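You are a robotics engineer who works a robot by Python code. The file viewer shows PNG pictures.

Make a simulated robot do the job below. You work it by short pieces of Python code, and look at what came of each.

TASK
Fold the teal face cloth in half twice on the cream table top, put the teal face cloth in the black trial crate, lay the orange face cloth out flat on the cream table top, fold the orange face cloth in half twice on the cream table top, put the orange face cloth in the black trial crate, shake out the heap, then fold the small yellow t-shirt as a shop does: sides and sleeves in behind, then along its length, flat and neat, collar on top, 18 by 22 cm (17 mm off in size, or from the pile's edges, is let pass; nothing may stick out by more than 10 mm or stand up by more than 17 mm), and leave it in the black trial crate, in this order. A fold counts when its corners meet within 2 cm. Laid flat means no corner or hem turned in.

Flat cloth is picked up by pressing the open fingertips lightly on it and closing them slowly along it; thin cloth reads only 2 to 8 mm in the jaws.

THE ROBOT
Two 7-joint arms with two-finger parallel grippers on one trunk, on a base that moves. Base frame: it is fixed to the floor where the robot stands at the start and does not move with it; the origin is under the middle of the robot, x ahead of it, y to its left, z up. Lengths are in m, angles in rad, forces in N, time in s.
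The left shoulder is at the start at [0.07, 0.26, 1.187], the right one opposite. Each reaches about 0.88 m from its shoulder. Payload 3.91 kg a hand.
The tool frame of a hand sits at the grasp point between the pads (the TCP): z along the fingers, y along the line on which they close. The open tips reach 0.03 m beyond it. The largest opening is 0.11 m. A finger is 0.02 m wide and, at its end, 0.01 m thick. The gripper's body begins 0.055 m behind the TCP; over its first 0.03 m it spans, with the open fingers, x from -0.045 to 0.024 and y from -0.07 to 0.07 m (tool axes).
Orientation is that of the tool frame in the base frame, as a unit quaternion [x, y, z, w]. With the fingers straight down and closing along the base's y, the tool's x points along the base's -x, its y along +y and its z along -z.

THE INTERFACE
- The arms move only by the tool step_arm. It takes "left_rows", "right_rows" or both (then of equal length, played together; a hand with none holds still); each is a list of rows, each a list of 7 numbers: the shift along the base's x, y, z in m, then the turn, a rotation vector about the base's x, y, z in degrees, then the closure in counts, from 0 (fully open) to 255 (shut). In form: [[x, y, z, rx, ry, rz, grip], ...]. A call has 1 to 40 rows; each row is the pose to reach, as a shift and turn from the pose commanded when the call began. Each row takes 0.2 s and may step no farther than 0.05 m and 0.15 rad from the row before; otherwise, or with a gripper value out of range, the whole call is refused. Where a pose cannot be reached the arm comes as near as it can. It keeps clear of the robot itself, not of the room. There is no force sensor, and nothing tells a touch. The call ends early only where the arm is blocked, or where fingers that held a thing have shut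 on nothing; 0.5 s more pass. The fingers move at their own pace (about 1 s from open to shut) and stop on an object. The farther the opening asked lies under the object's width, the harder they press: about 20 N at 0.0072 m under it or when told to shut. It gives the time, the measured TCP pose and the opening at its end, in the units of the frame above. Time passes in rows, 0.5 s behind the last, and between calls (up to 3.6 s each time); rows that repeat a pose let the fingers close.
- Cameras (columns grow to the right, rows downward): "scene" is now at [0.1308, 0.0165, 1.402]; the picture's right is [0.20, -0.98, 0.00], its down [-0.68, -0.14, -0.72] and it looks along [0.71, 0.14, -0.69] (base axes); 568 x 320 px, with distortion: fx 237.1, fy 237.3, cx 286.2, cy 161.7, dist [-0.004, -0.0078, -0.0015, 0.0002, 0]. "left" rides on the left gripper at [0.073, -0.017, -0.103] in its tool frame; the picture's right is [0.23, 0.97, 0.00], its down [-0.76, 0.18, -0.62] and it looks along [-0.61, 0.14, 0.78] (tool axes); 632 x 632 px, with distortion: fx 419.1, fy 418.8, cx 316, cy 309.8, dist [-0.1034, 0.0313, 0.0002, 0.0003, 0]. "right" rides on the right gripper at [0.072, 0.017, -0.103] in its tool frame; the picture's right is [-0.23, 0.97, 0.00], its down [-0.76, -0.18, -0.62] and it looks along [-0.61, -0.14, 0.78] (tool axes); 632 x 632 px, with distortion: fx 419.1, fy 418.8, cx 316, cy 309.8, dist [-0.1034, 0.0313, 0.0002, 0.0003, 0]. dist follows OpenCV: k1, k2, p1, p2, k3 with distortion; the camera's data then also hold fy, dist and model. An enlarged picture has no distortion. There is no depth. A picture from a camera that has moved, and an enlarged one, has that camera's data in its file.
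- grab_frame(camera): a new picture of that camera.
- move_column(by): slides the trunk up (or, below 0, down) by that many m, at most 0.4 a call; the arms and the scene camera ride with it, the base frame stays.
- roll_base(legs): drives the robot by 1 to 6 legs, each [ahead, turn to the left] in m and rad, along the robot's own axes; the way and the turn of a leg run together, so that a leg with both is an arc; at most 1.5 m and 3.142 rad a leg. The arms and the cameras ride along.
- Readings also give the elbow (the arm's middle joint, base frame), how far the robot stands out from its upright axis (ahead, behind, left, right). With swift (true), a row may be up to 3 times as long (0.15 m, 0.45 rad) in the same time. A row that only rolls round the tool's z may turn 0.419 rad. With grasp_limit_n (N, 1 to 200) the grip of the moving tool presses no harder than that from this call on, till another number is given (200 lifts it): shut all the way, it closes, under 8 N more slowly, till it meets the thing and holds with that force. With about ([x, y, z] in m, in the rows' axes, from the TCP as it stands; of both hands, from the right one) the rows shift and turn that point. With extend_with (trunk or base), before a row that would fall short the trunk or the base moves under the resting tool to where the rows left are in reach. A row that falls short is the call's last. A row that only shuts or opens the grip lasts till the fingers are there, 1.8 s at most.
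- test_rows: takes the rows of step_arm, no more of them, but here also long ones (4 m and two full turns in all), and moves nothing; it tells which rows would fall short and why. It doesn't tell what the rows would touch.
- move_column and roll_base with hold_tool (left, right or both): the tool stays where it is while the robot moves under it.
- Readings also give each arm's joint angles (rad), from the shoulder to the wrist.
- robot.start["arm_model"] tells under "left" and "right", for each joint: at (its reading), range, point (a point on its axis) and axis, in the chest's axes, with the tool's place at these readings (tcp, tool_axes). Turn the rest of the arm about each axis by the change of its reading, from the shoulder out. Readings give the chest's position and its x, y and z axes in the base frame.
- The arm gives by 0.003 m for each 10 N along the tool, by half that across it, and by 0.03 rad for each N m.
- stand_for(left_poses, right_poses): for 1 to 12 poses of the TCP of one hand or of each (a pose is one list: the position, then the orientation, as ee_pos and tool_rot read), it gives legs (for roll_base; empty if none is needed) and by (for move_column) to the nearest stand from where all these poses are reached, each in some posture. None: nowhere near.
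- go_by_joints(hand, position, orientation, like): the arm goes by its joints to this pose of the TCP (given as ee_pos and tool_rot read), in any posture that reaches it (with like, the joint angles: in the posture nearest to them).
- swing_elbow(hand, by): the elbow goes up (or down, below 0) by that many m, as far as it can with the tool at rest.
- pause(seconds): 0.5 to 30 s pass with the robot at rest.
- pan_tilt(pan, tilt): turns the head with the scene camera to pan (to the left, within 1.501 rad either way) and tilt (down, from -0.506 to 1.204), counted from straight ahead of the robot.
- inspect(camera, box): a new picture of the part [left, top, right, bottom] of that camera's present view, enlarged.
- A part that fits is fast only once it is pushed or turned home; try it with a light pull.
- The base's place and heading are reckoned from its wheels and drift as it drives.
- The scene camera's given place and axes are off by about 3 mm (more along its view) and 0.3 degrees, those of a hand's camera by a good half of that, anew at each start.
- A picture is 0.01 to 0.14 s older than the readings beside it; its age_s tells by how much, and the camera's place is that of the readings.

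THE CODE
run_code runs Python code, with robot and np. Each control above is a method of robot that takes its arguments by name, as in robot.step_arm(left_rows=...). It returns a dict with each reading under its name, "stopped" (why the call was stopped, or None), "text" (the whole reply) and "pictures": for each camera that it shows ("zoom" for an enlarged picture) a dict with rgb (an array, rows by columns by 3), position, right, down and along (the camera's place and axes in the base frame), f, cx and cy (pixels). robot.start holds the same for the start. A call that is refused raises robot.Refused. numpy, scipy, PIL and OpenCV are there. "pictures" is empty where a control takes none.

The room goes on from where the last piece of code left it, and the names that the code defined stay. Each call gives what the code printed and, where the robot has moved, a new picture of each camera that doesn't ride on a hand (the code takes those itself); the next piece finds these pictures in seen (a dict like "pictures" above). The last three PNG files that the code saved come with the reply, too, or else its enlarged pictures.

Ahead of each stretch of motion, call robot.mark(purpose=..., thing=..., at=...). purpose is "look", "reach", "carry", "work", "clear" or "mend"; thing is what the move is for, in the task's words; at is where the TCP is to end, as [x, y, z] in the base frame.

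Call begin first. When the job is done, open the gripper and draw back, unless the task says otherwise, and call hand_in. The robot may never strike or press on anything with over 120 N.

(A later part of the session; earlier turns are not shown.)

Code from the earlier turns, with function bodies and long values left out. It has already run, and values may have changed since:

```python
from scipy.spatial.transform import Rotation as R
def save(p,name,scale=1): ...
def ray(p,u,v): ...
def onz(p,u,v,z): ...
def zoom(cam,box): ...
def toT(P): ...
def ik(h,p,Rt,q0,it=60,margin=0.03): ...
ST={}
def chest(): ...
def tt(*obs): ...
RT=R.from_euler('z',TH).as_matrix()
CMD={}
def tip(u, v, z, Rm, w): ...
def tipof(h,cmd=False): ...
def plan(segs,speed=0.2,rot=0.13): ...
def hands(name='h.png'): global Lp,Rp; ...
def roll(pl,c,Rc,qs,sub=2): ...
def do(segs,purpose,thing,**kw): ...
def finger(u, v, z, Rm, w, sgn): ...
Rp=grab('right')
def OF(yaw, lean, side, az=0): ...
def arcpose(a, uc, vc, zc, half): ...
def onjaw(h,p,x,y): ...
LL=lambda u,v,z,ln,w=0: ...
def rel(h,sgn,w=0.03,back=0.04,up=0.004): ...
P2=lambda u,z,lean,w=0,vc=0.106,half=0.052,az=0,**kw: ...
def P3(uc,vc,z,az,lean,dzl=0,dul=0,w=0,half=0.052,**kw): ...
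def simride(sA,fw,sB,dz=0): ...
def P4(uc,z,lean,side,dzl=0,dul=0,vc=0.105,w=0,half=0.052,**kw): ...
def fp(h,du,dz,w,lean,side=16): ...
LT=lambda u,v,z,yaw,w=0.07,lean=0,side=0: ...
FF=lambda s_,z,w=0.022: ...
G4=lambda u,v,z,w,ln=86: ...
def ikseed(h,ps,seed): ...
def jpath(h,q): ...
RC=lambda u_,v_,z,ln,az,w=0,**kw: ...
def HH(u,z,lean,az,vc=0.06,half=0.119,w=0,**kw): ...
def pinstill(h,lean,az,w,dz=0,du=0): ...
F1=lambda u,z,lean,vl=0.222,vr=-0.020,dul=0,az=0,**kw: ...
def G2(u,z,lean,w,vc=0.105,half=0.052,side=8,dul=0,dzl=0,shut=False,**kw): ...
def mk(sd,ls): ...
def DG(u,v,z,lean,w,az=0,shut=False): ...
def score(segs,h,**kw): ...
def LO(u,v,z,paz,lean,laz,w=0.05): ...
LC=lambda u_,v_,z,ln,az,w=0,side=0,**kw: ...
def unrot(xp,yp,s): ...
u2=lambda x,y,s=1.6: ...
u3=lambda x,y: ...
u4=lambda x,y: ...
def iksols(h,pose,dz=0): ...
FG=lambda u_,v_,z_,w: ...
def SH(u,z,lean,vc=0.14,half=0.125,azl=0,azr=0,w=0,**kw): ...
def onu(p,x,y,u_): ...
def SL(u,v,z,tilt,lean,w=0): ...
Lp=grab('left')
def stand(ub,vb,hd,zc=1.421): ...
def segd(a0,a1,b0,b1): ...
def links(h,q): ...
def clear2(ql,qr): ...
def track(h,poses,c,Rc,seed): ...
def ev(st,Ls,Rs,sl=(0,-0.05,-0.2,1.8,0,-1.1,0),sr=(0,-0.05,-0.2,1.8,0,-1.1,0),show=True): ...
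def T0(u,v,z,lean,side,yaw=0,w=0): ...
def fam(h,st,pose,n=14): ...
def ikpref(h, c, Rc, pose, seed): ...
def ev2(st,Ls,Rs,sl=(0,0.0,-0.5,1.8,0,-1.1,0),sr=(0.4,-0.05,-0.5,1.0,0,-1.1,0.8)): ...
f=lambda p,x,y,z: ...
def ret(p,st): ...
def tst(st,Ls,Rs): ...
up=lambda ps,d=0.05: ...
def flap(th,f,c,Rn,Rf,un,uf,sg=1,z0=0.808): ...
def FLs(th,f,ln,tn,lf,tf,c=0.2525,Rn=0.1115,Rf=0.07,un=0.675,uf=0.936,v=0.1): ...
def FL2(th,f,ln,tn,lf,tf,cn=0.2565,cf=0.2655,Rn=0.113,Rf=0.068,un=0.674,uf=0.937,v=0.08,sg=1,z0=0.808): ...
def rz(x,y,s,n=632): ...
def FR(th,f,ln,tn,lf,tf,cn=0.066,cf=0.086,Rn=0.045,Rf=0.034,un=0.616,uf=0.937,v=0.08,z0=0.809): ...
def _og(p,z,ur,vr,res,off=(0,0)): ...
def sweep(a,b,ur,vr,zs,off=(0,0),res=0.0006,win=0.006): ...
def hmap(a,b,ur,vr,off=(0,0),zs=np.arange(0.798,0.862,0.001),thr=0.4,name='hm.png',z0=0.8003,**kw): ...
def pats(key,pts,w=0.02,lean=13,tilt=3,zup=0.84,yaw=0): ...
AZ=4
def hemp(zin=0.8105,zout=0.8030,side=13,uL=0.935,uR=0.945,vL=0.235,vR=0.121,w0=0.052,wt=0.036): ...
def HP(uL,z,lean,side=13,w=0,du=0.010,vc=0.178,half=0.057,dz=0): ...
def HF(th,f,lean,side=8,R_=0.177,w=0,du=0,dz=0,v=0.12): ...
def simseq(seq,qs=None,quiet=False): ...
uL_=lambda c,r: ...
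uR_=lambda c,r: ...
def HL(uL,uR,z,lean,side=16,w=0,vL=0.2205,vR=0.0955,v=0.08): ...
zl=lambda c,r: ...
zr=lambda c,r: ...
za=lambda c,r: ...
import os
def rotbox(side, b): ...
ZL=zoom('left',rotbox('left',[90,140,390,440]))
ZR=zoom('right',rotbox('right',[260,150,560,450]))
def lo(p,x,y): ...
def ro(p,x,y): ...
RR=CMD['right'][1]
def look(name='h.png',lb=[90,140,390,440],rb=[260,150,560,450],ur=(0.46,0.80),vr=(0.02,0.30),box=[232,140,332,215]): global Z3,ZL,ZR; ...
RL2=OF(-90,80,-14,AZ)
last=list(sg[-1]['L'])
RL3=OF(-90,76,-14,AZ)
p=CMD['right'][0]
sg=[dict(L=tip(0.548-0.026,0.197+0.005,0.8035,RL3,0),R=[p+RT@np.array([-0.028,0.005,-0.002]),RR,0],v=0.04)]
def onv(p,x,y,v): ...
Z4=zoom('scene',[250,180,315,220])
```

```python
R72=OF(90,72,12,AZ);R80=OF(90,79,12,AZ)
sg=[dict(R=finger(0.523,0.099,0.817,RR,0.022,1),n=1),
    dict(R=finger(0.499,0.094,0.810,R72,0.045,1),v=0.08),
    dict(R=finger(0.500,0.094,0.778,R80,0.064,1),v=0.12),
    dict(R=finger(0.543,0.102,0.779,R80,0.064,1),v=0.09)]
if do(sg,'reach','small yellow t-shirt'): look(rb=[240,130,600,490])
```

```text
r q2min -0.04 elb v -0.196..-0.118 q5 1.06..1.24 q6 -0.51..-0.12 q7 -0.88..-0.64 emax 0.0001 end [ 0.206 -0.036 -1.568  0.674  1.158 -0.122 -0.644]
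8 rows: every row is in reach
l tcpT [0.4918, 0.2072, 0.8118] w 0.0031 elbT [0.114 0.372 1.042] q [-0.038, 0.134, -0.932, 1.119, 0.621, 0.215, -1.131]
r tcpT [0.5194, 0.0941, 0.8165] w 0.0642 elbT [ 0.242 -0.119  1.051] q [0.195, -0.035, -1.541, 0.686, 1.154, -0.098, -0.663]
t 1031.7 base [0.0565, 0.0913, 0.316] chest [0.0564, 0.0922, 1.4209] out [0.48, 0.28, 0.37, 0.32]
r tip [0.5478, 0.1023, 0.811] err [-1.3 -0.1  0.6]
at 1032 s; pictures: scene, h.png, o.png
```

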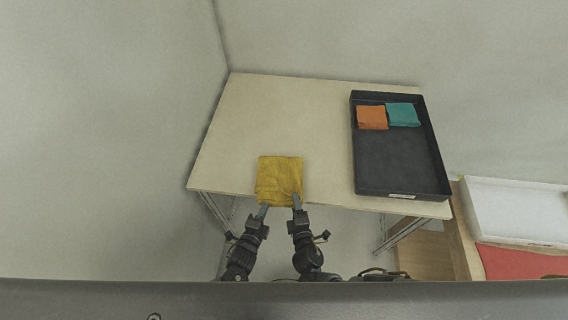

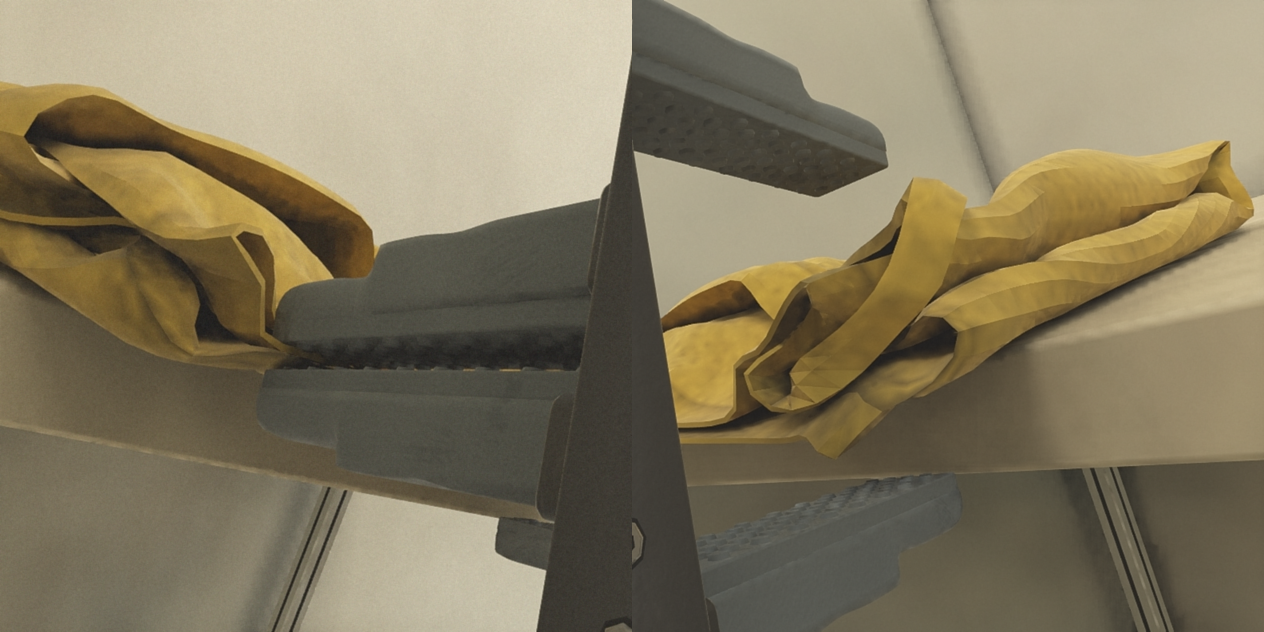

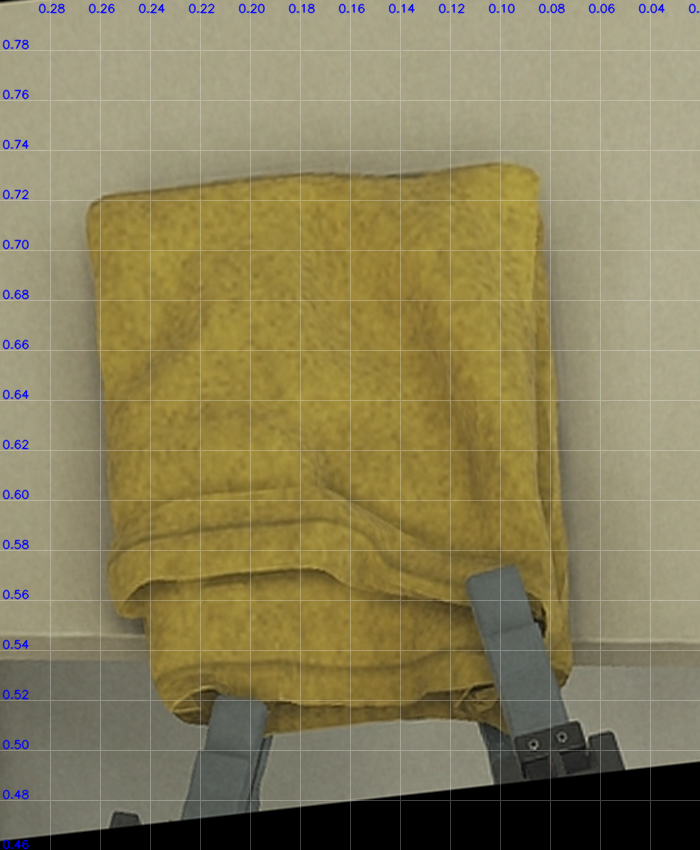

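```python
sg=[dict(R=finger(0.543,0.102,0.790,R80,0.040,1),n=2),
    dict(R=finger(0.542,0.102,0.799,R80,0.018,1),n=2),
    dict(R=finger(0.542,0.102,0.801,R80,0.008,1),n=1)]
last=list(sg[-1]['R']);last[2]=0
sg.append(dict(R=last,n=1))
L79=OF(-90,79,-13,AZ)
sg2=[dict(L=finger(0.521,0.202,0.799,RL3,0.022,-1),n=1),
     dict(L=finger(0.517,0.208,0.779,L79,0.064,-1),n=3),
     dict(L=finger(0.539,0.214,0.779,L79,0.064,-1),v=0.07)]
if do(sg,'reach','small yellow t-shirt'):
    print('right opening',ST['right_opening'] if 'right_opening' in ST else [k_ for k_ in ST])
    if do(sg2,'reach','small yellow t-shirt'): look(lb=[30,130,390,490],rb=[240,130,600,490])
```

```text
r q2min -0.06 elb v -0.118..-0.112 q5 1.15..1.16 q6 -0.10..-0.07 q7 -0.66..-0.64 emax 0.0001 end [ 0.184 -0.056 -1.532  0.634  1.153 -0.075 -0.642]
6 rows: every row is in reach
l tcpT [0.4917, 0.2073, 0.8117] w 0.0031 elbT [0.114 0.372 1.042] q [-0.038, 0.134, -0.932, 1.119, 0.621, 0.215, -1.131]
r tcpT [0.5131, 0.0938, 0.8114] w 0.0062 elbT [ 0.235 -0.112  1.051] q [0.182, -0.056, -1.531, 0.635, 1.159, -0.068, -0.642]
t 1033.9 base [0.0565, 0.0913, 0.316] chest [0.0563, 0.0923, 1.4209] out [0.47, 0.28, 0.37, 0.32]
r tip [0.5415, 0.1021, 0.806] err [-1.3  0.   1. ]
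right opening ['time_s', 'left_ee_pos', 'left_tool_rot', 'left_gripper_width', 'left_joint angles', 'left_elbow', 'right_ee_pos', 'right_tool_rot', 'right_gripper_width', 'right_joint angles', 'right_elbow', 'trunk travel left (down, up)', 'robot x, y, heading', 'stands out', 'chest position', 'chest axes', 'head pan, tilt', "left joints allow a turn about the tool's z of", "right joints allow a turn about the tool's z of", 'right hand out of reach, approached as far as the arm can', 'stopped in row 5 (left hand)', 'stopped in leg 1', 'left hand out of reach, approached as far as the arm can']
   l q2min 0.11 elb v 0.366..0.374 q5 0.62..0.65 q6 0.19..0.27 q7 -1.14..-1.11 emax 0.0002 end [ 0.006  0.114 -0.906  1.044  0.628  0.271 -1.111]
6 rows: every row is in reach
l tcpT [0.5135, 0.2189, 0.8159] w 0.0635 elbT [0.13  0.367 1.042] q [0.0, 0.117, -0.906, 1.056, 0.627, 0.265, -1.114]
r tcpT [0.5129, 0.0938, 0.8116] w 0.0062 elbT [ 0.236 -0.113  1.051] q [0.182, -0.054, -1.532, 0.641, 1.159, -0.07, -0.644]
t 1036.1 base [0.0565, 0.0913, 0.316] chest [0.0563, 0.0922, 1.4209] out [0.49, 0.28, 0.36, 0.32]
l tip [0.5425, 0.2141, 0.8102] err [-2.5 -0.3 -0.2]
at 1036 s; pictures: scene, h.png, o.png
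```

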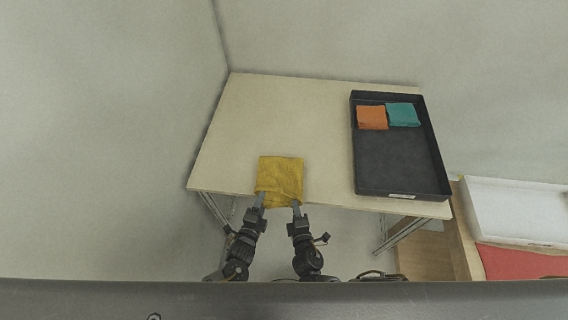

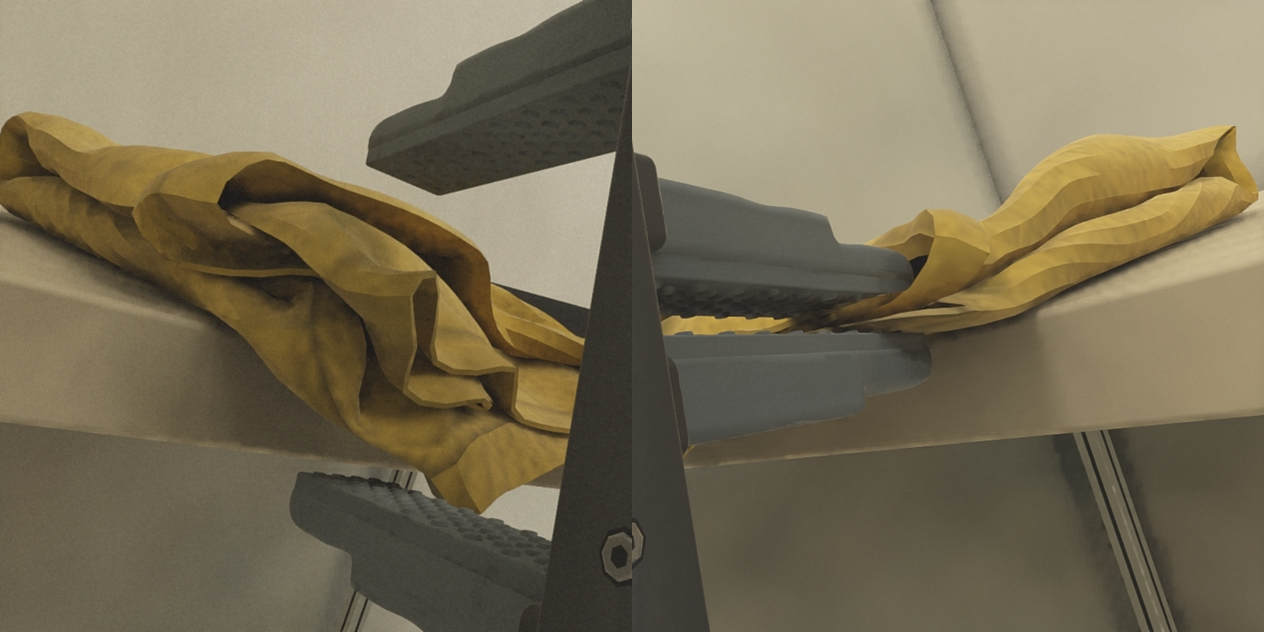

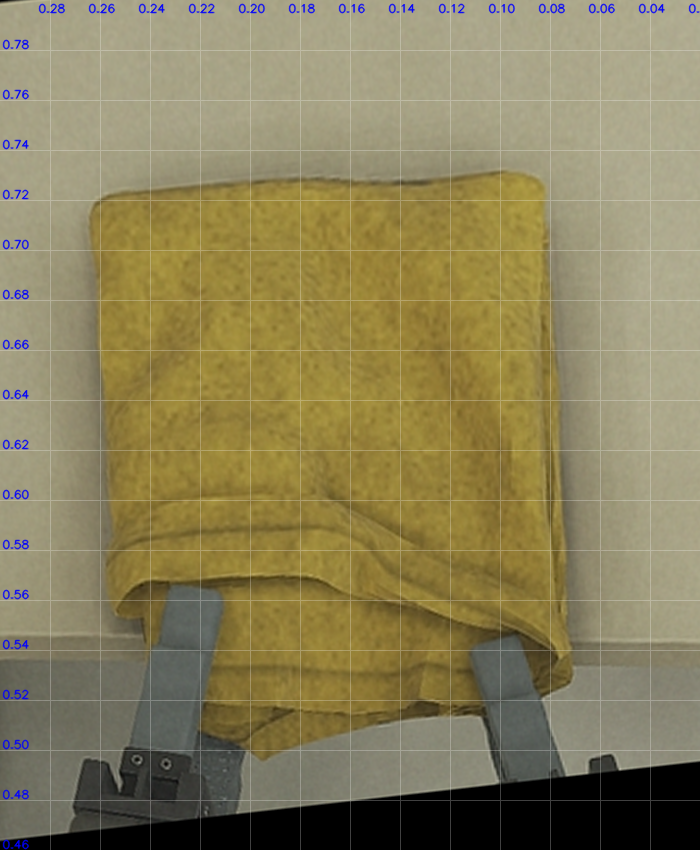

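```python
sg=[dict(L=finger(0.539,0.213,0.790,L79,0.042,-1),n=2),
    dict(L=finger(0.538,0.213,0.799,L79,0.020,-1),n=2),
    dict(L=finger(0.538,0.213,0.801,L79,0.008,-1),n=1)]
last=list(sg[-1]['L']);last[2]=0
sg.append(dict(L=last,n=1))
if do(sg,'reach','small yellow t-shirt'): look(lb=[30,130,390,490],rb=[240,130,600,490])
```

```text
l q2min 0.10 elb v 0.362..0.366 q5 0.63..0.63 q6 0.27..0.30 q7 -1.11..-1.11 emax 0.0002 end [-0.002  0.104 -0.903  1.02   0.632  0.295 -1.108]
6 rows: every row is in reach
l tcpT [0.5074, 0.2172, 0.811] w 0.0065 elbT [0.129 0.362 1.042] q [-0.007, 0.103, -0.902, 1.021, 0.637, 0.304, -1.11]
r tcpT [0.5129, 0.0937, 0.8116] w 0.0062 elbT [ 0.236 -0.113  1.051] q [0.182, -0.054, -1.532, 0.641, 1.159, -0.07, -0.646]
t 1042.2 base [0.0565, 0.0913, 0.316] chest [0.0562, 0.0922, 1.4209] out [0.48, 0.28, 0.36, 0.32]
l tip [0.5365, 0.2124, 0.8056] err [-2.2 -0.7  0.7]
at 1042 s; pictures: scene, h.png, o.png
```

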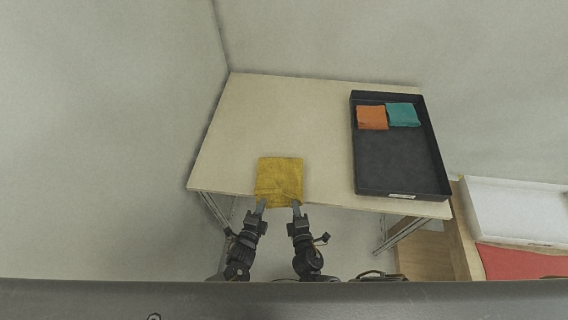

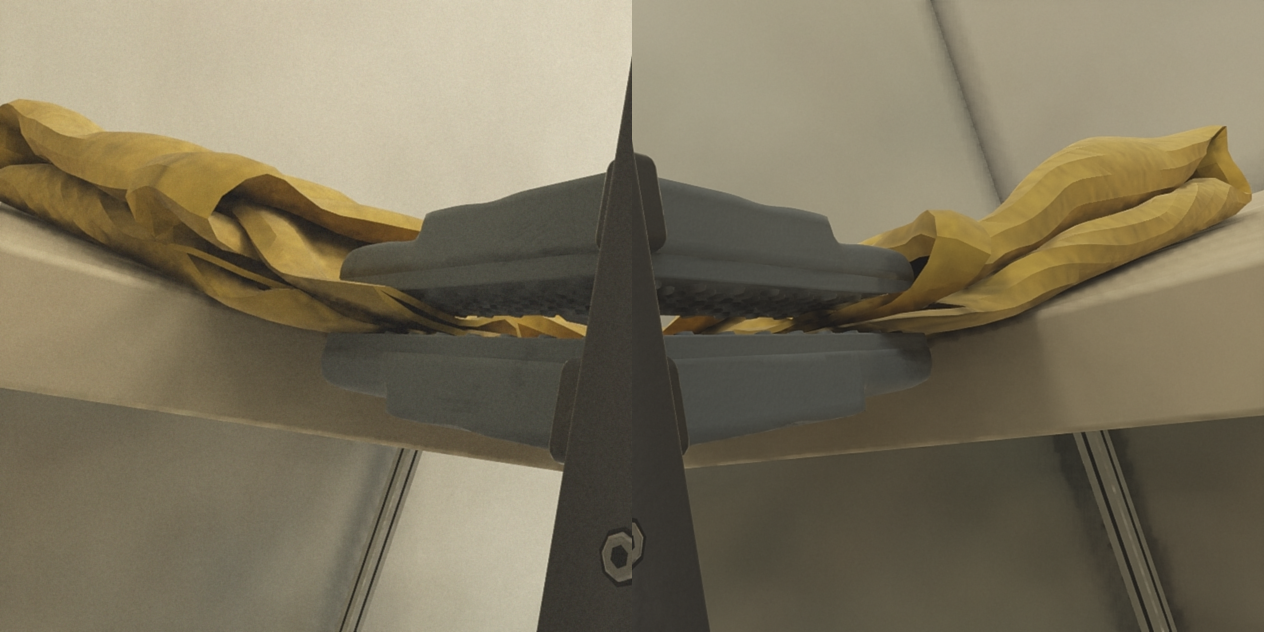

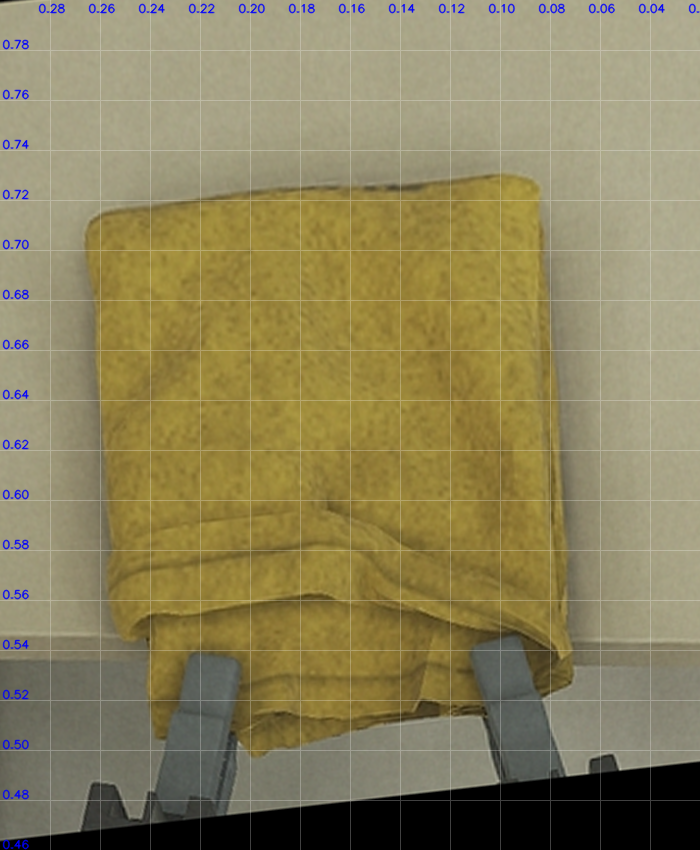

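```python
def HG(u,vc,z,lean,az=4,side=12.5,w=0,half=0.0552,off=0.004,**kw):
    A=R.from_euler('z',az,degrees=True).as_matrix()
    d=A@np.array([np.sin(np.radians(lean)),0,-np.cos(np.radians(lean))]);y=A[:,1]
    c=np.array([u,vc,z])
    return dict(L=tip(*(c+half*y+off/2*d),OF(-90,lean,-side,az),w),R=tip(*(c-half*y-off/2*d),OF(90,lean,side,az),w),**kw)
print(tipof('left',True),tipof('right',True))
x=HG(0.5407,0.1575,0.805,79,off=0.003);print([toT(x[k_][0]+0.03*x[k_][1][:,2]).round(4) for k_ in 'LR'])
liftseg=[HG(0.545,0.158,0.835,80,v=0.08),HG(0.575,0.160,0.895,66,v=0.12),HG(0.615,0.163,0.955,50,v=0.12),HG(0.635,0.164,1.01,42,v=0.12),HG(0.60,0.15,1.10,42,v=0.15)]
qs=simseq([liftseg])
```

```text
[0.539 0.213 0.805] [0.543 0.102 0.805]
[array([0.538, 0.213, 0.805]), array([0.543, 0.102, 0.805])]
   l q2min -0.20 elb v 0.277..0.431 q5 -0.49..0.65 q6 -1.62..0.25 q7 -1.22..-0.88 emax 0.0003 end [ 0.186 -0.196 -0.197  2.138 -0.493 -1.616 -1.042]
   r q2min -0.00 elb v -0.233..-0.131 q5 0.13..1.19 q6 -1.66..-0.13 q7 -1.00..-0.71 emax 0.0002 end [ 0.423  0.172 -0.819  2.133  0.133 -1.656 -0.851]
at 1042 s; pictures: none, as the robot has not moved
```

```python
liftseg=[HG(0.545,0.158,0.835,80,v=0.08),HG(0.575,0.160,0.895,70,v=0.12),HG(0.615,0.163,0.955,60,v=0.12),HG(0.635,0.164,1.01,57,v=0.12),HG(0.62,0.15,1.08,60,v=0.15)]
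qs=simseq([liftseg])
def simat(st,segs0,segs,qs):
    # ride from now to stand st holding the last pose of segs0, then roll segs
    sv=dict(CMD);c0,R0_=chest();c,Rc=st
    try:
        last=segs0[-1]
        for h in CMD:
            P=last[h[0].upper()];CMD[h]=[c+Rc@R0_.T@(P[0]-c0),Rc@R0_.T@P[1],P[2]]
        print('arrive tips',[toT(CMD[h][0]+0.03*CMD[h][1][:,2]).round(3) for h in CMD])
        q=dict(qs)
        for s in segs:
            pl=plan([s]);o=roll(pl,c,Rc,q)
            txt=''
            for h in pl:
                q[h]=o[h][-1][0];CMD[h]=list(pl[h][-1]);txt+=' %s %s e%.4f elb %s'%(h[0],np.round(q[h],2),max(r[1] for r in o[h]),o[h][-1][2].round(2))
            print(txt)
    finally: CMD.update(sv)
    return q
def laysegs(vc,u0=0.635,u1=0.862,az=0,leans=(62,60,48,34,20,6,-5)):
    return [HG(u0,vc,1.06,leans[0],az,13,v=0.15),HG(u0+0.01,vc,1.00,leans[1],az,13,v=0.1),HG(u0+0.075,vc,0.972,leans[2],az,14,v=0.1),HG(u0+0.135,vc,0.94,leans[3],az,15,v=0.1),
            HG(u0+0.185,vc,0.90,leans[4],az,16,v=0.1),HG(u1-0.012,vc,0.86,leans[5],az,16,v=0.1),HG(u1,vc,0.825,leans[6],az,16,v=0.08)]
for st in [(0.34,-0.19,-4),(0.30,-0.2,-4)]:
    print(st);simat(stand(*st),liftseg,laysegs(-0.255),qs)
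```

```text
l q2min 0.13 elb v 0.370..0.432 q5 0.31..0.65 q6 -1.10..0.25 q7 -1.44..-1.13 emax 0.0002 end [ 0.261  0.223 -0.873  2.065  0.628 -1.104 -1.438]
   r q2min -0.00 elb v -0.227..-0.131 q5 0.87..1.44 q6 -1.17..-0.13 q7 -1.64..-0.71 emax 0.0002 end [ 0.576  0.229 -1.42   2.007  1.436 -1.167 -1.642]
(0.34, -0.19, -4)
arrive tips [array([ 0.898, -0.166,  1.079]), array([ 0.882, -0.275,  1.081])]
 l [-0.38 -0.01 -1.33  2.32  1.33 -0.35 -2.25] e0.0002 elb [0.29 0.04 1.07] r [-0.85 -0.12 -0.35  2.48  0.   -0.59 -1.83] e0.0059 elb [ 0.13 -0.38  1.15]
 l [-0.31  0.07 -1.3   2.14  1.28 -0.4  -1.98] e0.0000 elb [0.32 0.07 1.06] r [-0.78 -0.08 -0.31  2.33 -0.   -0.55 -1.75] e0.0000 elb [ 0.15 -0.4   1.13]
 l [-0.15  0.03 -1.12  2.09  1.26 -0.82 -1.96] e0.0000 elb [0.38 0.05 1.04] r [-0.5  -0.12 -0.27  2.26 -0.01 -0.96 -1.66] e0.0001 elb [ 0.24 -0.39  1.08]
 l [ 0.01  0.01 -0.91  1.94  1.   -1.22 -1.73] e0.0002 elb [0.45 0.04 1.04] r [-0.22 -0.21 -0.09  2.07 -0.32 -1.29 -1.41] e0.0003 elb [ 0.35 -0.37  1.05]
 l [ 0.04 -0.24 -0.4   1.7   0.5  -1.37 -1.68] e0.0002 elb [ 0.46 -0.04  1.06] r [ 0.04 -0.3   0.07  1.76 -0.37 -1.48 -1.43] e0.0003 elb [ 0.44 -0.35  1.06]
 l [ 0.23 -0.33 -0.17  1.36  0.41 -1.47 -1.71] e0.0000 elb [ 0.53 -0.07  1.08] r [ 0.25 -0.27  0.1   1.41 -0.3  -1.57 -1.39] e0.0000 elb [ 0.52 -0.36  1.08]
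 l [ 0.41 -0.36  0.01  1.01  0.36 -1.46 -1.7 ] e0.0001 elb [ 0.59 -0.08  1.11] r [ 0.43 -0.24  0.12  1.04 -0.25 -1.56 -1.38] e0.0001 elb [ 0.58 -0.38  1.1 ]
(0.3, -0.2, -4)
arrive tips [array([ 0.858, -0.176,  1.079]), array([ 0.842, -0.285,  1.081])]
 l [-0.3  -0.01 -1.24  2.32  1.33 -0.47 -2.25] e0.0002 elb [0.28 0.03 1.06] r [-0.33  0.25 -1.08  2.48  1.06 -0.68 -2.08] e0.0003 elb [ 0.24 -0.52  1.06]
 l [-0.23  0.09 -1.23  2.14  1.25 -0.51 -1.95] e0.0000 elb [0.31 0.07 1.05] r [-0.24  0.37 -1.12  2.29  0.98 -0.64 -1.75] e0.0000 elb [ 0.27 -0.57  1.07]
 l [-0.05  0.07 -1.08  2.06  1.19 -0.91 -1.86] e0.0001 elb [0.38 0.05 1.04] r [ 0.02  0.39 -1.07  2.17  0.76 -1.04 -1.39] e0.0003 elb [ 0.36 -0.59  1.06]
 l [ 0.04  0.02 -0.75  1.9   0.63 -1.25 -1.49] e0.0003 elb [0.42 0.04 1.04] r [ 0.12  0.24 -0.5   1.95 -0.69 -1.2  -0.41] e0.0003 elb [ 0.42 -0.54  1.06]
 l [ 0.12 -0.25 -0.28  1.61  0.25 -1.37 -1.54] e0.0003 elb [ 0.45 -0.05  1.06] r [ 0.31  0.02 -0.2   1.52 -1.18 -1.23 -0.26] e0.0002 elb [ 0.5  -0.48  1.07]
 l [ 0.33 -0.32 -0.06  1.24  0.2  -1.44 -1.57] e0.0000 elb [ 0.53 -0.07  1.09] r [ 0.54 -0.03 -0.18  1.02 -1.16 -1.2  -0.33] e0.0001 elb [ 0.57 -0.46  1.11]
 l [ 0.54 -0.32  0.09  0.82  0.16 -1.4  -1.55] e0.0001 elb [ 0.59 -0.08  1.13] r [ 0.78 -0.07 -0.21  0.42 -0.9  -1.08 -0.6 ] e0.0002 elb [ 0.64 -0.45  1.17]
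at 1042 s; pictures: none, as the robot has not moved
```

```python
liftseg=[HG(0.545,0.158,0.835,80,v=0.08),HG(0.575,0.160,0.895,70,v=0.12),HG(0.615,0.163,0.955,60,v=0.12),HG(0.625,0.163,1.01,56,v=0.12),HG(0.575,0.125,1.075,60,az=5.5,v=0.15)]
qs=simseq([liftseg])
ls=laysegs(-0.255,leans=(60,55,46,36,22,8,-4))
def simat2(st,segs0,seq,qs):
    sv=dict(CMD);c0,R0_=chest();c,Rc=st
    try:
        last=segs0[-1]
        for h in CMD:
            P=last[h[0].upper()];CMD[h]=[c+Rc@R0_.T@(P[0]-c0),Rc@R0_.T@P[1],P[2]]
        print('arrive tips',[toT(CMD[h][0]+0.03*CMD[h][1][:,2]).round(3) for h in CMD])
        q=dict(qs)
        for s in seq:
            txt=''
            if isinstance(s,dict):
                pl=plan([s]);o=roll(pl,c,Rc,q)
                for h in pl:
                    q[h]=o[h][-1][0];CMD[h]=list(pl[h][-1]);txt+=' %s %s e%.4f elb %s'%(h[0],np.round(q[h],2),max(r[1] for r in o[h]),o[h][-1][2].round(2))
            else:
                for i in range(10):
                    c=c+Rc[:,0]*s/10
                    for h in q: q[h],e,pts=ik(h,Rc.T@(CMD[h][0]-c),Rc.T@CMD[h][1],q[h])
                txt='base %s %s'%(toT(c).round(3),[np.round(q[h],2) for h in q])
            print(txt)
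    finally: CMD.update(sv)
    return q
for st,k_,fw in [((0.15,-0.215,-2),3,0.19),((0.20,-0.215,-2),4,0.14)]:
    print(st);simat2(stand(*st),liftseg,ls[:k_]+[fw]+ls[k_:],qs)
```

```text
l q2min 0.08 elb v 0.360..0.433 q5 0.32..1.10 q6 -1.04..0.25 q7 -1.93..-1.13 emax 0.0001 end [ 0.158  0.083 -0.977  2.136  1.101 -1.02  -1.929]
   r q2min -0.00 elb v -0.231..-0.131 q5 0.92..1.44 q6 -1.14..-0.13 q7 -1.95..-0.71 emax 0.0003 end [ 0.317  0.201 -1.219  2.175  1.436 -1.046 -1.947]
(0.15, -0.215, -2)
arrive tips [array([ 0.657, -0.189,  1.074]), array([ 0.648, -0.299,  1.076])]
 l [ 0.09  0.02 -1.01  2.11  1.19 -0.91 -2.01] e0.0001 elb [0.28 0.02 1.05] r [ 0.33  0.36 -1.31  2.21  1.25 -1.04 -1.67] e0.0002 elb [ 0.33 -0.59  1.08]
 l [ 0.12  0.11 -1.01  1.96  0.96 -0.94 -1.64] e0.0001 elb [0.29 0.06 1.05] r [ 0.39  0.46 -1.36  2.04  0.87 -1.05 -1.14] e0.0001 elb [ 0.35 -0.62  1.1 ]
 l [ 0.21  0.08 -0.74  1.77  0.37 -1.09 -1.23] e0.0003 elb [0.33 0.05 1.05] r [ 0.45  0.43 -1.    1.84 -0.13 -1.06 -0.43] e0.0002 elb [ 0.38 -0.62  1.11]
base [ 0.34  -0.222  1.421] [array([-0.07,  0.12, -1.19,  2.15,  1.35, -0.92, -1.94]), array([ 0.16,  0.37, -1.47,  2.24,  1.44, -1.02, -1.72])]
 l [ 0.05  0.17 -0.96  1.99  0.76 -1.22 -1.41] e0.0002 elb [0.46 0.07 1.04] r [ 0.2   0.45 -0.96  2.07 -0.11 -1.22 -0.48] e0.0003 elb [ 0.48 -0.63  1.08]
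 l [ 0.01 -0.18 -0.33  1.75  0.1  -1.37 -1.4 ] e0.0001 elb [ 0.45 -0.04  1.05] r [ 0.22  0.1  -0.33  1.71 -1.15 -1.22 -0.12] e0.0003 elb [ 0.51 -0.51  1.06]
 l [ 0.2  -0.28 -0.11  1.42  0.04 -1.47 -1.45] e0.0000 elb [ 0.52 -0.08  1.07] r [ 0.42  0.01 -0.23  1.25 -1.3  -1.21 -0.1 ] e0.0001 elb [ 0.58 -0.49  1.09]
 l [ 0.38 -0.3   0.02  1.07  0.04 -1.49 -1.46] e0.0001 elb [ 0.58 -0.08  1.1 ] r [ 0.61 -0.02 -0.24  0.78 -1.18 -1.13 -0.25] e0.0002 elb [ 0.64 -0.48  1.13]
(0.2, -0.215, -2)
arrive tips [array([ 0.707, -0.189,  1.074]), array([ 0.698, -0.299,  1.076])]
 l [-0.04 -0.01 -1.06  2.22  1.29 -0.81 -2.17] e0.0000 elb [0.28 0.01 1.04] r [ 0.16  0.28 -1.28  2.33  1.43 -0.93 -1.99] e0.0001 elb [ 0.33 -0.56  1.06]
 l [ 0.01  0.09 -1.08  2.05  1.13 -0.87 -1.83] e0.0001 elb [0.3  0.05 1.04] r [ 0.26  0.41 -1.39  2.15  1.19 -0.98 -1.5 ] e0.0003 elb [ 0.36 -0.6   1.08]
 l [ 0.15  0.12 -0.89  1.89  0.65 -1.11 -1.38] e0.0003 elb [0.36 0.06 1.05] r [ 0.41  0.49 -1.14  1.97  0.13 -1.13 -0.56] e0.0003 elb [ 0.41 -0.64  1.11]
 l [ 0.19 -0.06 -0.46  1.65  0.06 -1.17 -1.2 ] e0.0002 elb [0.38 0.   1.06] r [ 0.45  0.32 -0.75  1.67 -0.62 -1.03 -0.22] e0.0002 elb [ 0.44 -0.58  1.1 ]
base [ 0.34  -0.22   1.421] [array([ 0.11,  0.23, -1.05,  1.99,  0.72, -1.24, -1.26]), array([ 0.27,  0.5 , -1.05,  2.07, -0.16, -1.22, -0.34])]
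 l [ 0.02 -0.15 -0.34  1.75  0.01 -1.37 -1.29] e0.0001 elb [ 0.45 -0.03  1.05] r [ 0.31  0.22 -0.52  1.71 -1.15 -1.13  0.09] e0.0002 elb [ 0.54 -0.55  1.07]
 l [ 0.2  -0.27 -0.11  1.42 -0.06 -1.47 -1.35] e0.0000 elb [ 0.52 -0.07  1.07] r [ 0.49  0.12 -0.47  1.26 -1.3  -1.03  0.1 ] e0.0001 elb [ 0.6  -0.52  1.1 ]
 l [ 0.38 -0.3   0.02  1.07 -0.06 -1.49 -1.37] e0.0001 elb [ 0.58 -0.08  1.1 ] r [ 0.67  0.04 -0.48  0.75 -1.23 -0.92 -0.06] e0.0002 elb [ 0.66 -0.49  1.14]
at 1042 s; pictures: none, as the robot has not moved
```

```python
if do(liftseg[:4],'carry','small yellow t-shirt'):
    hands('_h.png');os.remove('_h.png')
    save(np.hstack([np.rot90(Lp['rgb'],1),np.rot90(Rp['rgb'],-1)]),'h.png')
    Z3=zoom('scene',[222,100,342,200]);save(Z3,'z.png',2)
```

```text
l q2min 0.13 elb v 0.370..0.432 q5 0.32..0.65 q6 -0.98..0.25 q7 -1.23..-1.13 emax 0.0001 end [ 0.203  0.261 -0.784  1.915  0.322 -0.984 -1.167]
   r q2min -0.00 elb v -0.227..-0.131 q5 0.92..1.19 q6 -1.12..-0.13 q7 -1.10..-0.71 emax 0.0001 end [ 0.529  0.286 -1.392  1.839  0.925 -1.119 -1.104]
13 rows: every row is in reach
l tcpT [0.5962, 0.2227, 1.0257] w 0.0062 elbT [0.2   0.434 1.062] q [0.202, 0.265, -0.796, 1.923, 0.34, -0.99, -1.171]
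r tcpT [0.6019, 0.0997, 1.0284] w 0.0059 elbT [ 0.379 -0.227  1.106] q [0.55, 0.29, -1.431, 1.845, 0.963, -1.127, -1.103]
t 1045.3 base [0.0565, 0.0913, 0.316] chest [0.0566, 0.0923, 1.4204] out [0.57, 0.28, 0.41, 0.4]
l tip [0.6209, 0.2179, 1.0093] err [-1.9 -0.3  0.5]
r tip [0.6257, 0.1078, 1.0121] err [-1.5  0.   1. ]
at 1047 s; pictures: scene, h.png, z.png
```

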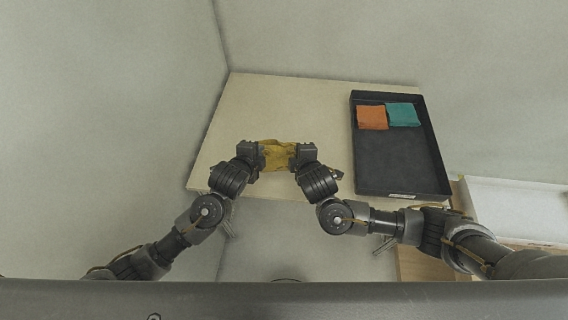

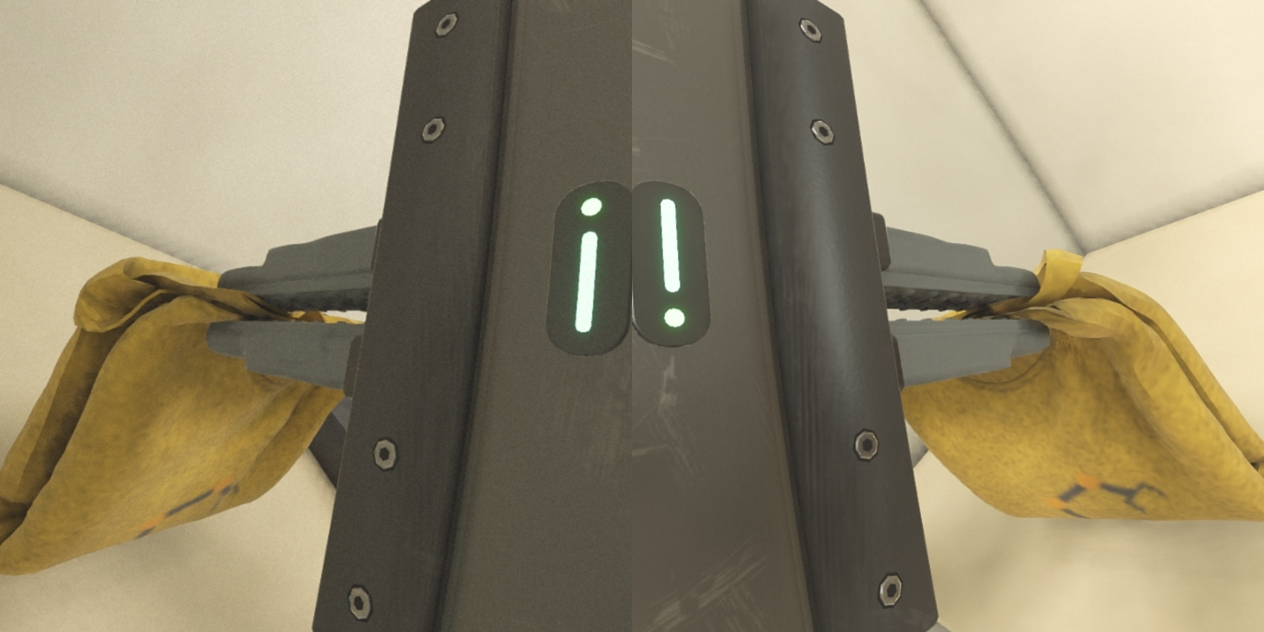

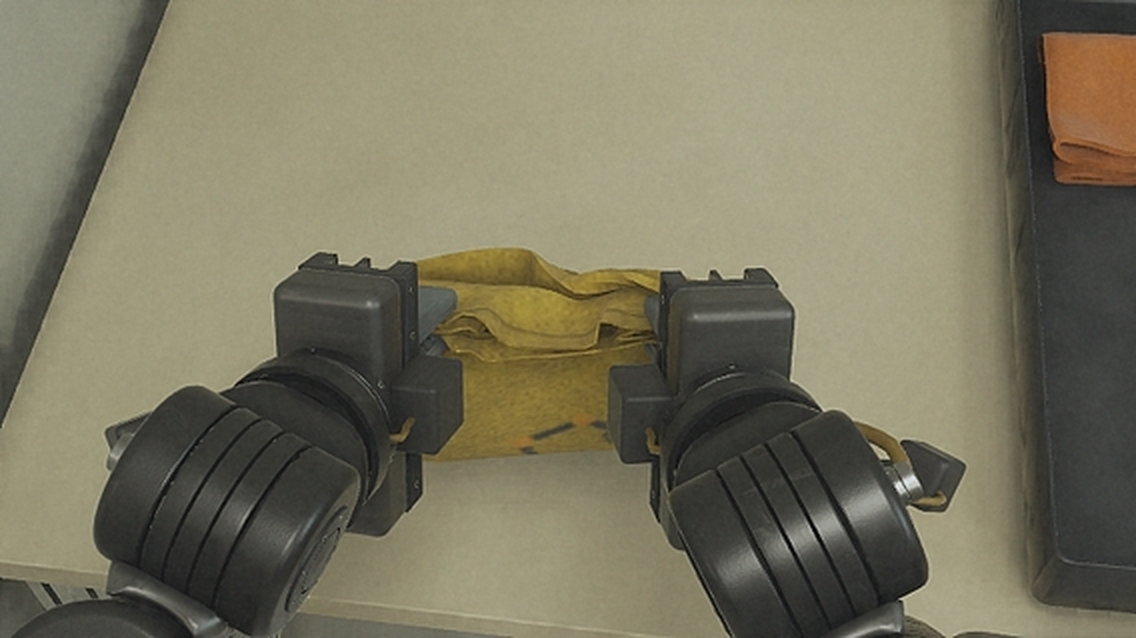

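```python
print('left bottom',tt(lo(Lp,2,572),ro(Rp,375,515)))
print('orange dot1',tt(lo(Lp,150,524),ro(Rp,426,501)),'dot2',tt(lo(Lp,222,486),ro(Rp,456,482)))
print('right bottom',tt(lo(Lp,255,499),ro(Rp,640,520)))
print(tt(lo(Lp,222,486),(Z3,578/2,420/2)),tt(lo(Lp,150,524),(Z3,520/2,443/2)))
```

```text
left bottom (array([0.628, 0.246, 0.852]), array([0.003, 0.003]))
orange dot1 (array([0.632, 0.184, 0.876]), array([0.005, 0.005])) dot2 (array([0.635, 0.149, 0.9  ]), array([0.003, 0.003]))
right bottom (array([0.657, 0.079, 0.856]), array([0.004, 0.004]))
(array([0.631, 0.152, 0.901]), array([0., 0.])) (array([0.627, 0.185, 0.876]), array([0., 0.]))
at 1047 s; pictures: none, as the robot has not moved
```

```python
vc=0.152
back=[HG(0.715,vc+0.004,0.99,62,az=0,v=0.15),HG(0.722,vc+0.004,0.963,64,az=0,v=0.1),HG(0.655,vc+0.002,0.942,66,az=0,v=0.12),HG(0.60,vc+0.001,0.908,70,az=0,v=0.12),HG(0.556,vc,0.862,75,az=0,v=0.12),HG(0.533,vc,0.8065,79,az=0,v=0.1)]
if do(back,'mend','small yellow t-shirt'): look(lb=[30,130,390,490],rb=[240,130,600,490])
```

```text
l q2min 0.13 elb v 0.372..0.432 q5 0.09..0.55 q6 -0.92..0.31 q7 -1.22..-1.04 emax 0.0001 end [-0.015  0.13  -0.88   1.062  0.55   0.31  -1.15 ]
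   r q2min -0.08 elb v -0.227..-0.104 q5 0.68..1.22 q6 -1.08..-0.12 q7 -1.02..-0.65 emax 0.0002 end [ 0.162 -0.079 -1.543  0.623  1.217 -0.119 -0.646]
19 rows: every row is in reach
l tcpT [0.5043, 0.2137, 0.8124] w 0.0062 elbT [0.124 0.373 1.043] q [-0.017, 0.133, -0.883, 1.065, 0.553, 0.311, -1.152]
r tcpT [0.501, 0.09, 0.8133] w 0.0059 elbT [ 0.224 -0.105  1.051] q [0.154, -0.077, -1.522, 0.635, 1.213, -0.103, -0.66]
t 1050.9 base [0.0565, 0.0913, 0.316] chest [0.0562, 0.0924, 1.4211] out [0.48, 0.28, 0.37, 0.32]
l tip [0.5331, 0.2072, 0.8068] err [-1.9 -0.   0.7]
r tip [0.5298, 0.0965, 0.8077] err [-1.2 -0.3  0.8]
at 1051 s; pictures: scene, h.png, o.png
```

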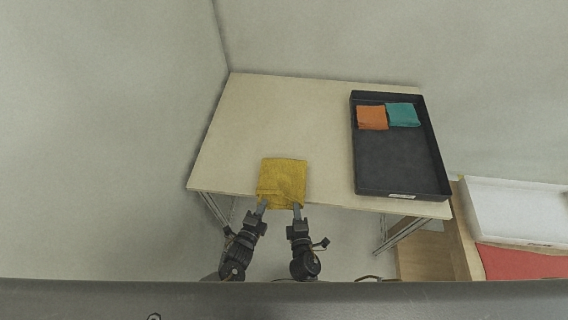

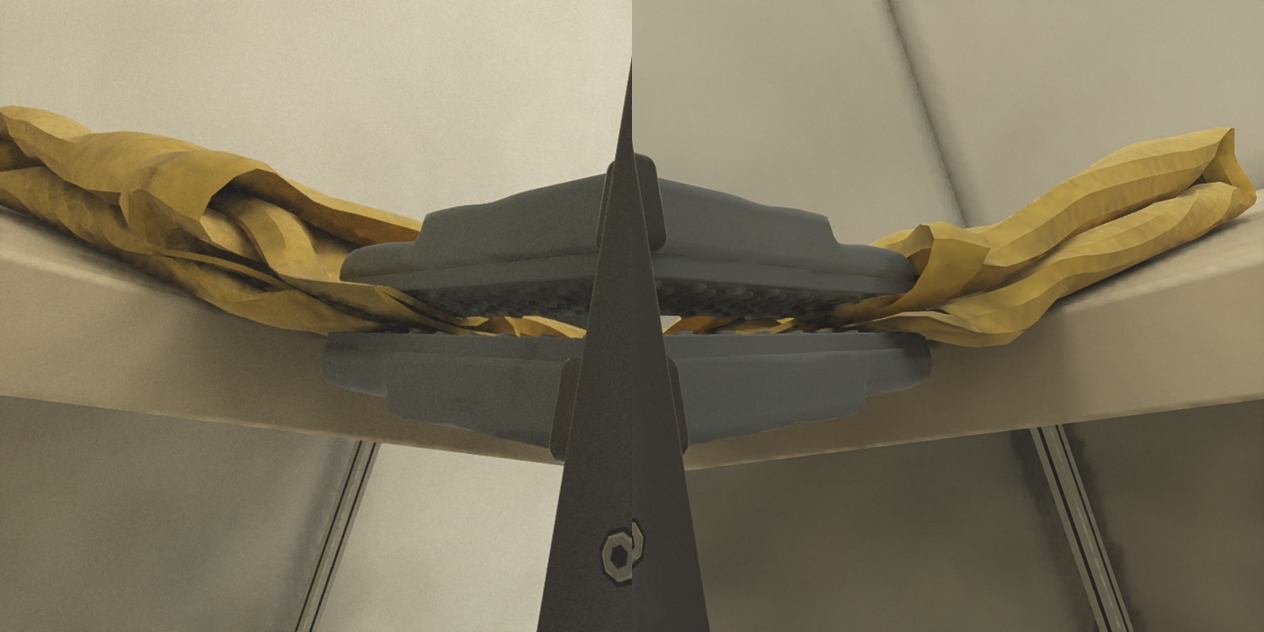

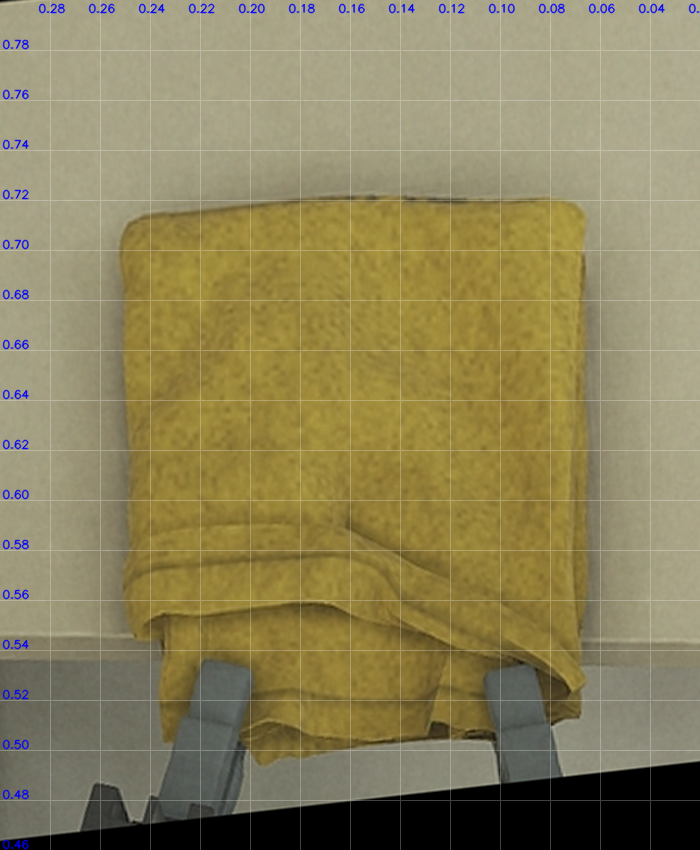

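```python
Za=zoom('scene',[250,150,320,215]);save(Za,'za.png',2);print(Za['rgb'].shape)
Zl=zoom('left',rotbox('left',[0,130,200,330]));Zr=zoom('right',rotbox('right',[431,130,631,330]))
save(np.hstack([np.rot90(Zl['rgb'],1),np.rot90(Zr['rgb'],-1)]),'h.png')
```

```text
(319, 568, 3)
at 1051 s; pictures: za.png, h.png
```

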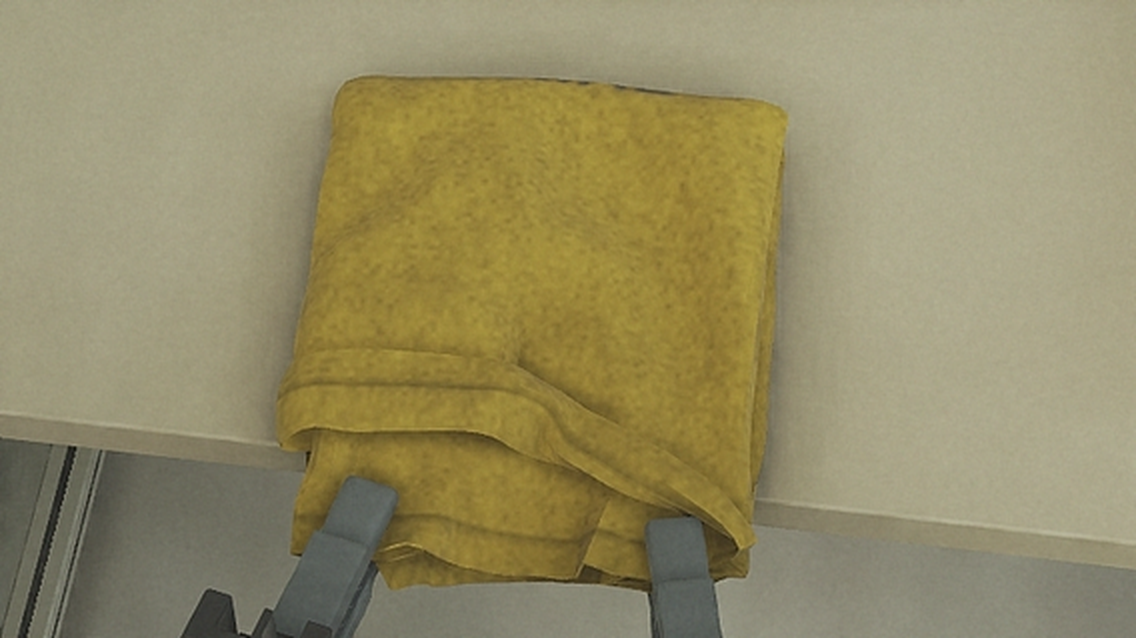

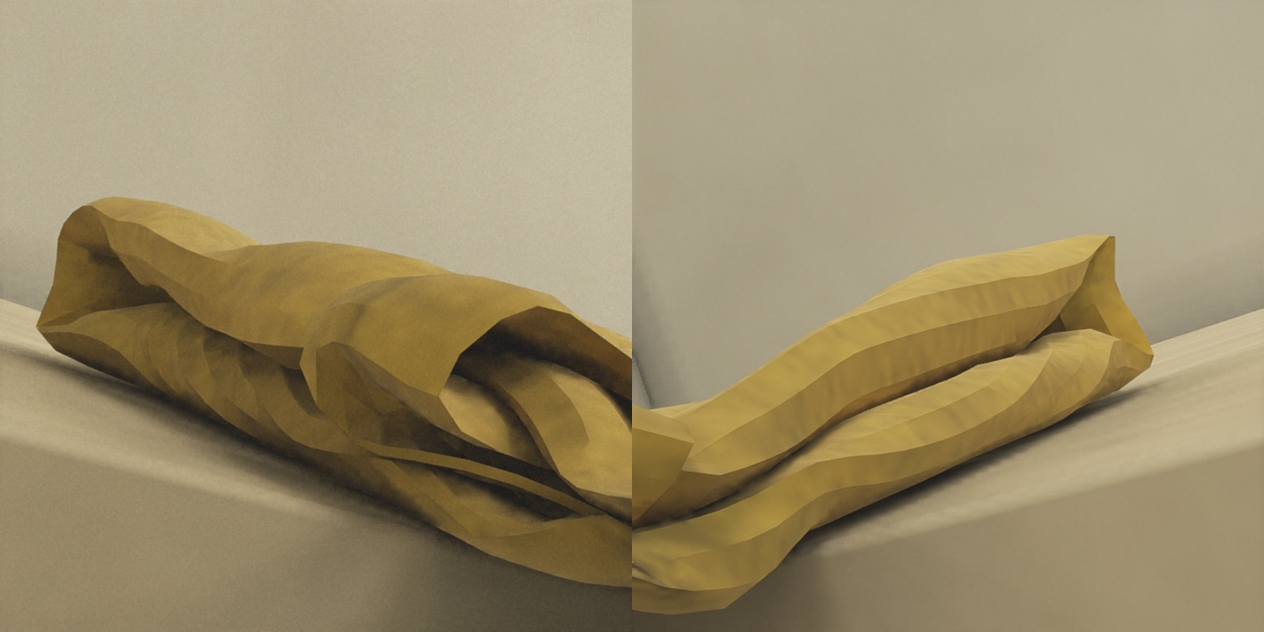

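```python
print('R top corner',tt(ro(Zr,482,237),(Za,787/2,113/2)))
print('R low corner',[onv(*ro(Zr,521,357),v).round(4) for v in (0.064,0.068,0.072)])
print('L top corner',tt(lo(Zl,85,207),(Za,338/2,92/2)))
print('L low corner',[onv(*lo(Zl,37,326),v).round(4) for v in (0.245,0.249,0.253)])
for z in (0.825,0.835): print('fold silhouette',z,[toT(onz(Za,x/2,y/2,z)).round(4) for x,y in [(365,76),(560,79),(760,100)]])
print('collar tip L',toT(onz(Za,392/2,589/2,0.807)).round(4),'neck',toT(onz(Za,520/2,582/2,0.805)).round(4),toT(onz(Za,648/2,590/2,0.807)).round(4))
print('hem',[toT(onz(Za,x/2,y/2,0.811)).round(4) for x,y in [(293,553),(500,574),(580,578),(640,574),(750,545)]],'R sh',toT(onz(Za,745/2,578/2,0.805)).round(4))
print('finger check',toT(onz(Za,372/2,482/2,0.817)).round(4),tipof('left'),toT(onz(Za,674/2,518/2,0.817)).round(4),tipof('right'))
```

```text
R top corner (array([0.705, 0.067, 0.83 ]), array([0., 0.]))
R low corner [array([0.691, 0.064, 0.805]), array([0.707, 0.068, 0.805]), array([0.724, 0.072, 0.804])]
L top corner (array([0.696, 0.249, 0.829]), array([0.001, 0.001]))
L low corner [array([0.725, 0.245, 0.805]), array([0.705, 0.249, 0.805]), array([0.686, 0.253, 0.806])]
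fold silhouette 0.825 [array([0.707, 0.239, 0.825]), array([0.715, 0.16 , 0.825]), array([0.714, 0.078, 0.825])]
fold silhouette 0.835 [array([0.701, 0.237, 0.835]), array([0.708, 0.159, 0.835]), array([0.707, 0.078, 0.835])]
collar tip L [0.497 0.196 0.807] neck [0.506 0.15  0.805] [0.507 0.103 0.807]
hem [array([0.505, 0.234, 0.811]), array([0.506, 0.157, 0.811]), array([0.507, 0.128, 0.811]), array([0.511, 0.106, 0.811]), array([0.527, 0.067, 0.811])] R sh [0.516 0.068 0.805]
finger check [0.534 0.209 0.817] [0.533 0.207 0.807] [0.532 0.096 0.817] [0.53  0.096 0.808]
at 1051 s; pictures: none, as the robot has not moved
```

```python
R79=CMD['right'][1];R68=OF(90,68,12.5,0)
sg=[dict(R=finger(0.530,0.0968,0.801,R79,0.024,1),n=1),
    dict(R=finger(0.512,0.093,0.793,R79,0.034,1),v=0.06),
    dict(R=finger(0.490,0.090,0.797,R68,0.034,1),v=0.06)]
if do(sg,'mend','small yellow t-shirt'):
    look(lb=[30,130,390,490],rb=[240,180,560,500])
    Za=zoom('scene',[255,185,320,222]);save(Za,'za.png',2)
```

```text
r q2min -0.06 elb v -0.173..-0.112 q5 1.19..1.24 q6 -0.38..-0.12 q7 -0.86..-0.69 emax 0.0002 end [ 0.147  0.103 -1.582  1.118  1.186 -0.377 -0.864]
5 rows: every row is in reach
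l tcpT [0.5041, 0.2137, 0.8125] w 0.0062 elbT [0.123 0.374 1.042] q [-0.017, 0.134, -0.885, 1.068, 0.553, 0.307, -1.152]
r tcpT [0.4677, 0.0835, 0.8243] w 0.0341 elbT [ 0.229 -0.172  1.045] q [0.15, 0.101, -1.599, 1.114, 1.203, -0.384, -0.859]
t 1052.4 base [0.0565, 0.0913, 0.316] chest [0.056, 0.0927, 1.4209] out [0.48, 0.28, 0.37, 0.34]
r tip [0.495, 0.0899, 0.8134] err [-1.4 -0.1  0.7]
at 1053 s; pictures: scene, h.png, o.png, za.png
```

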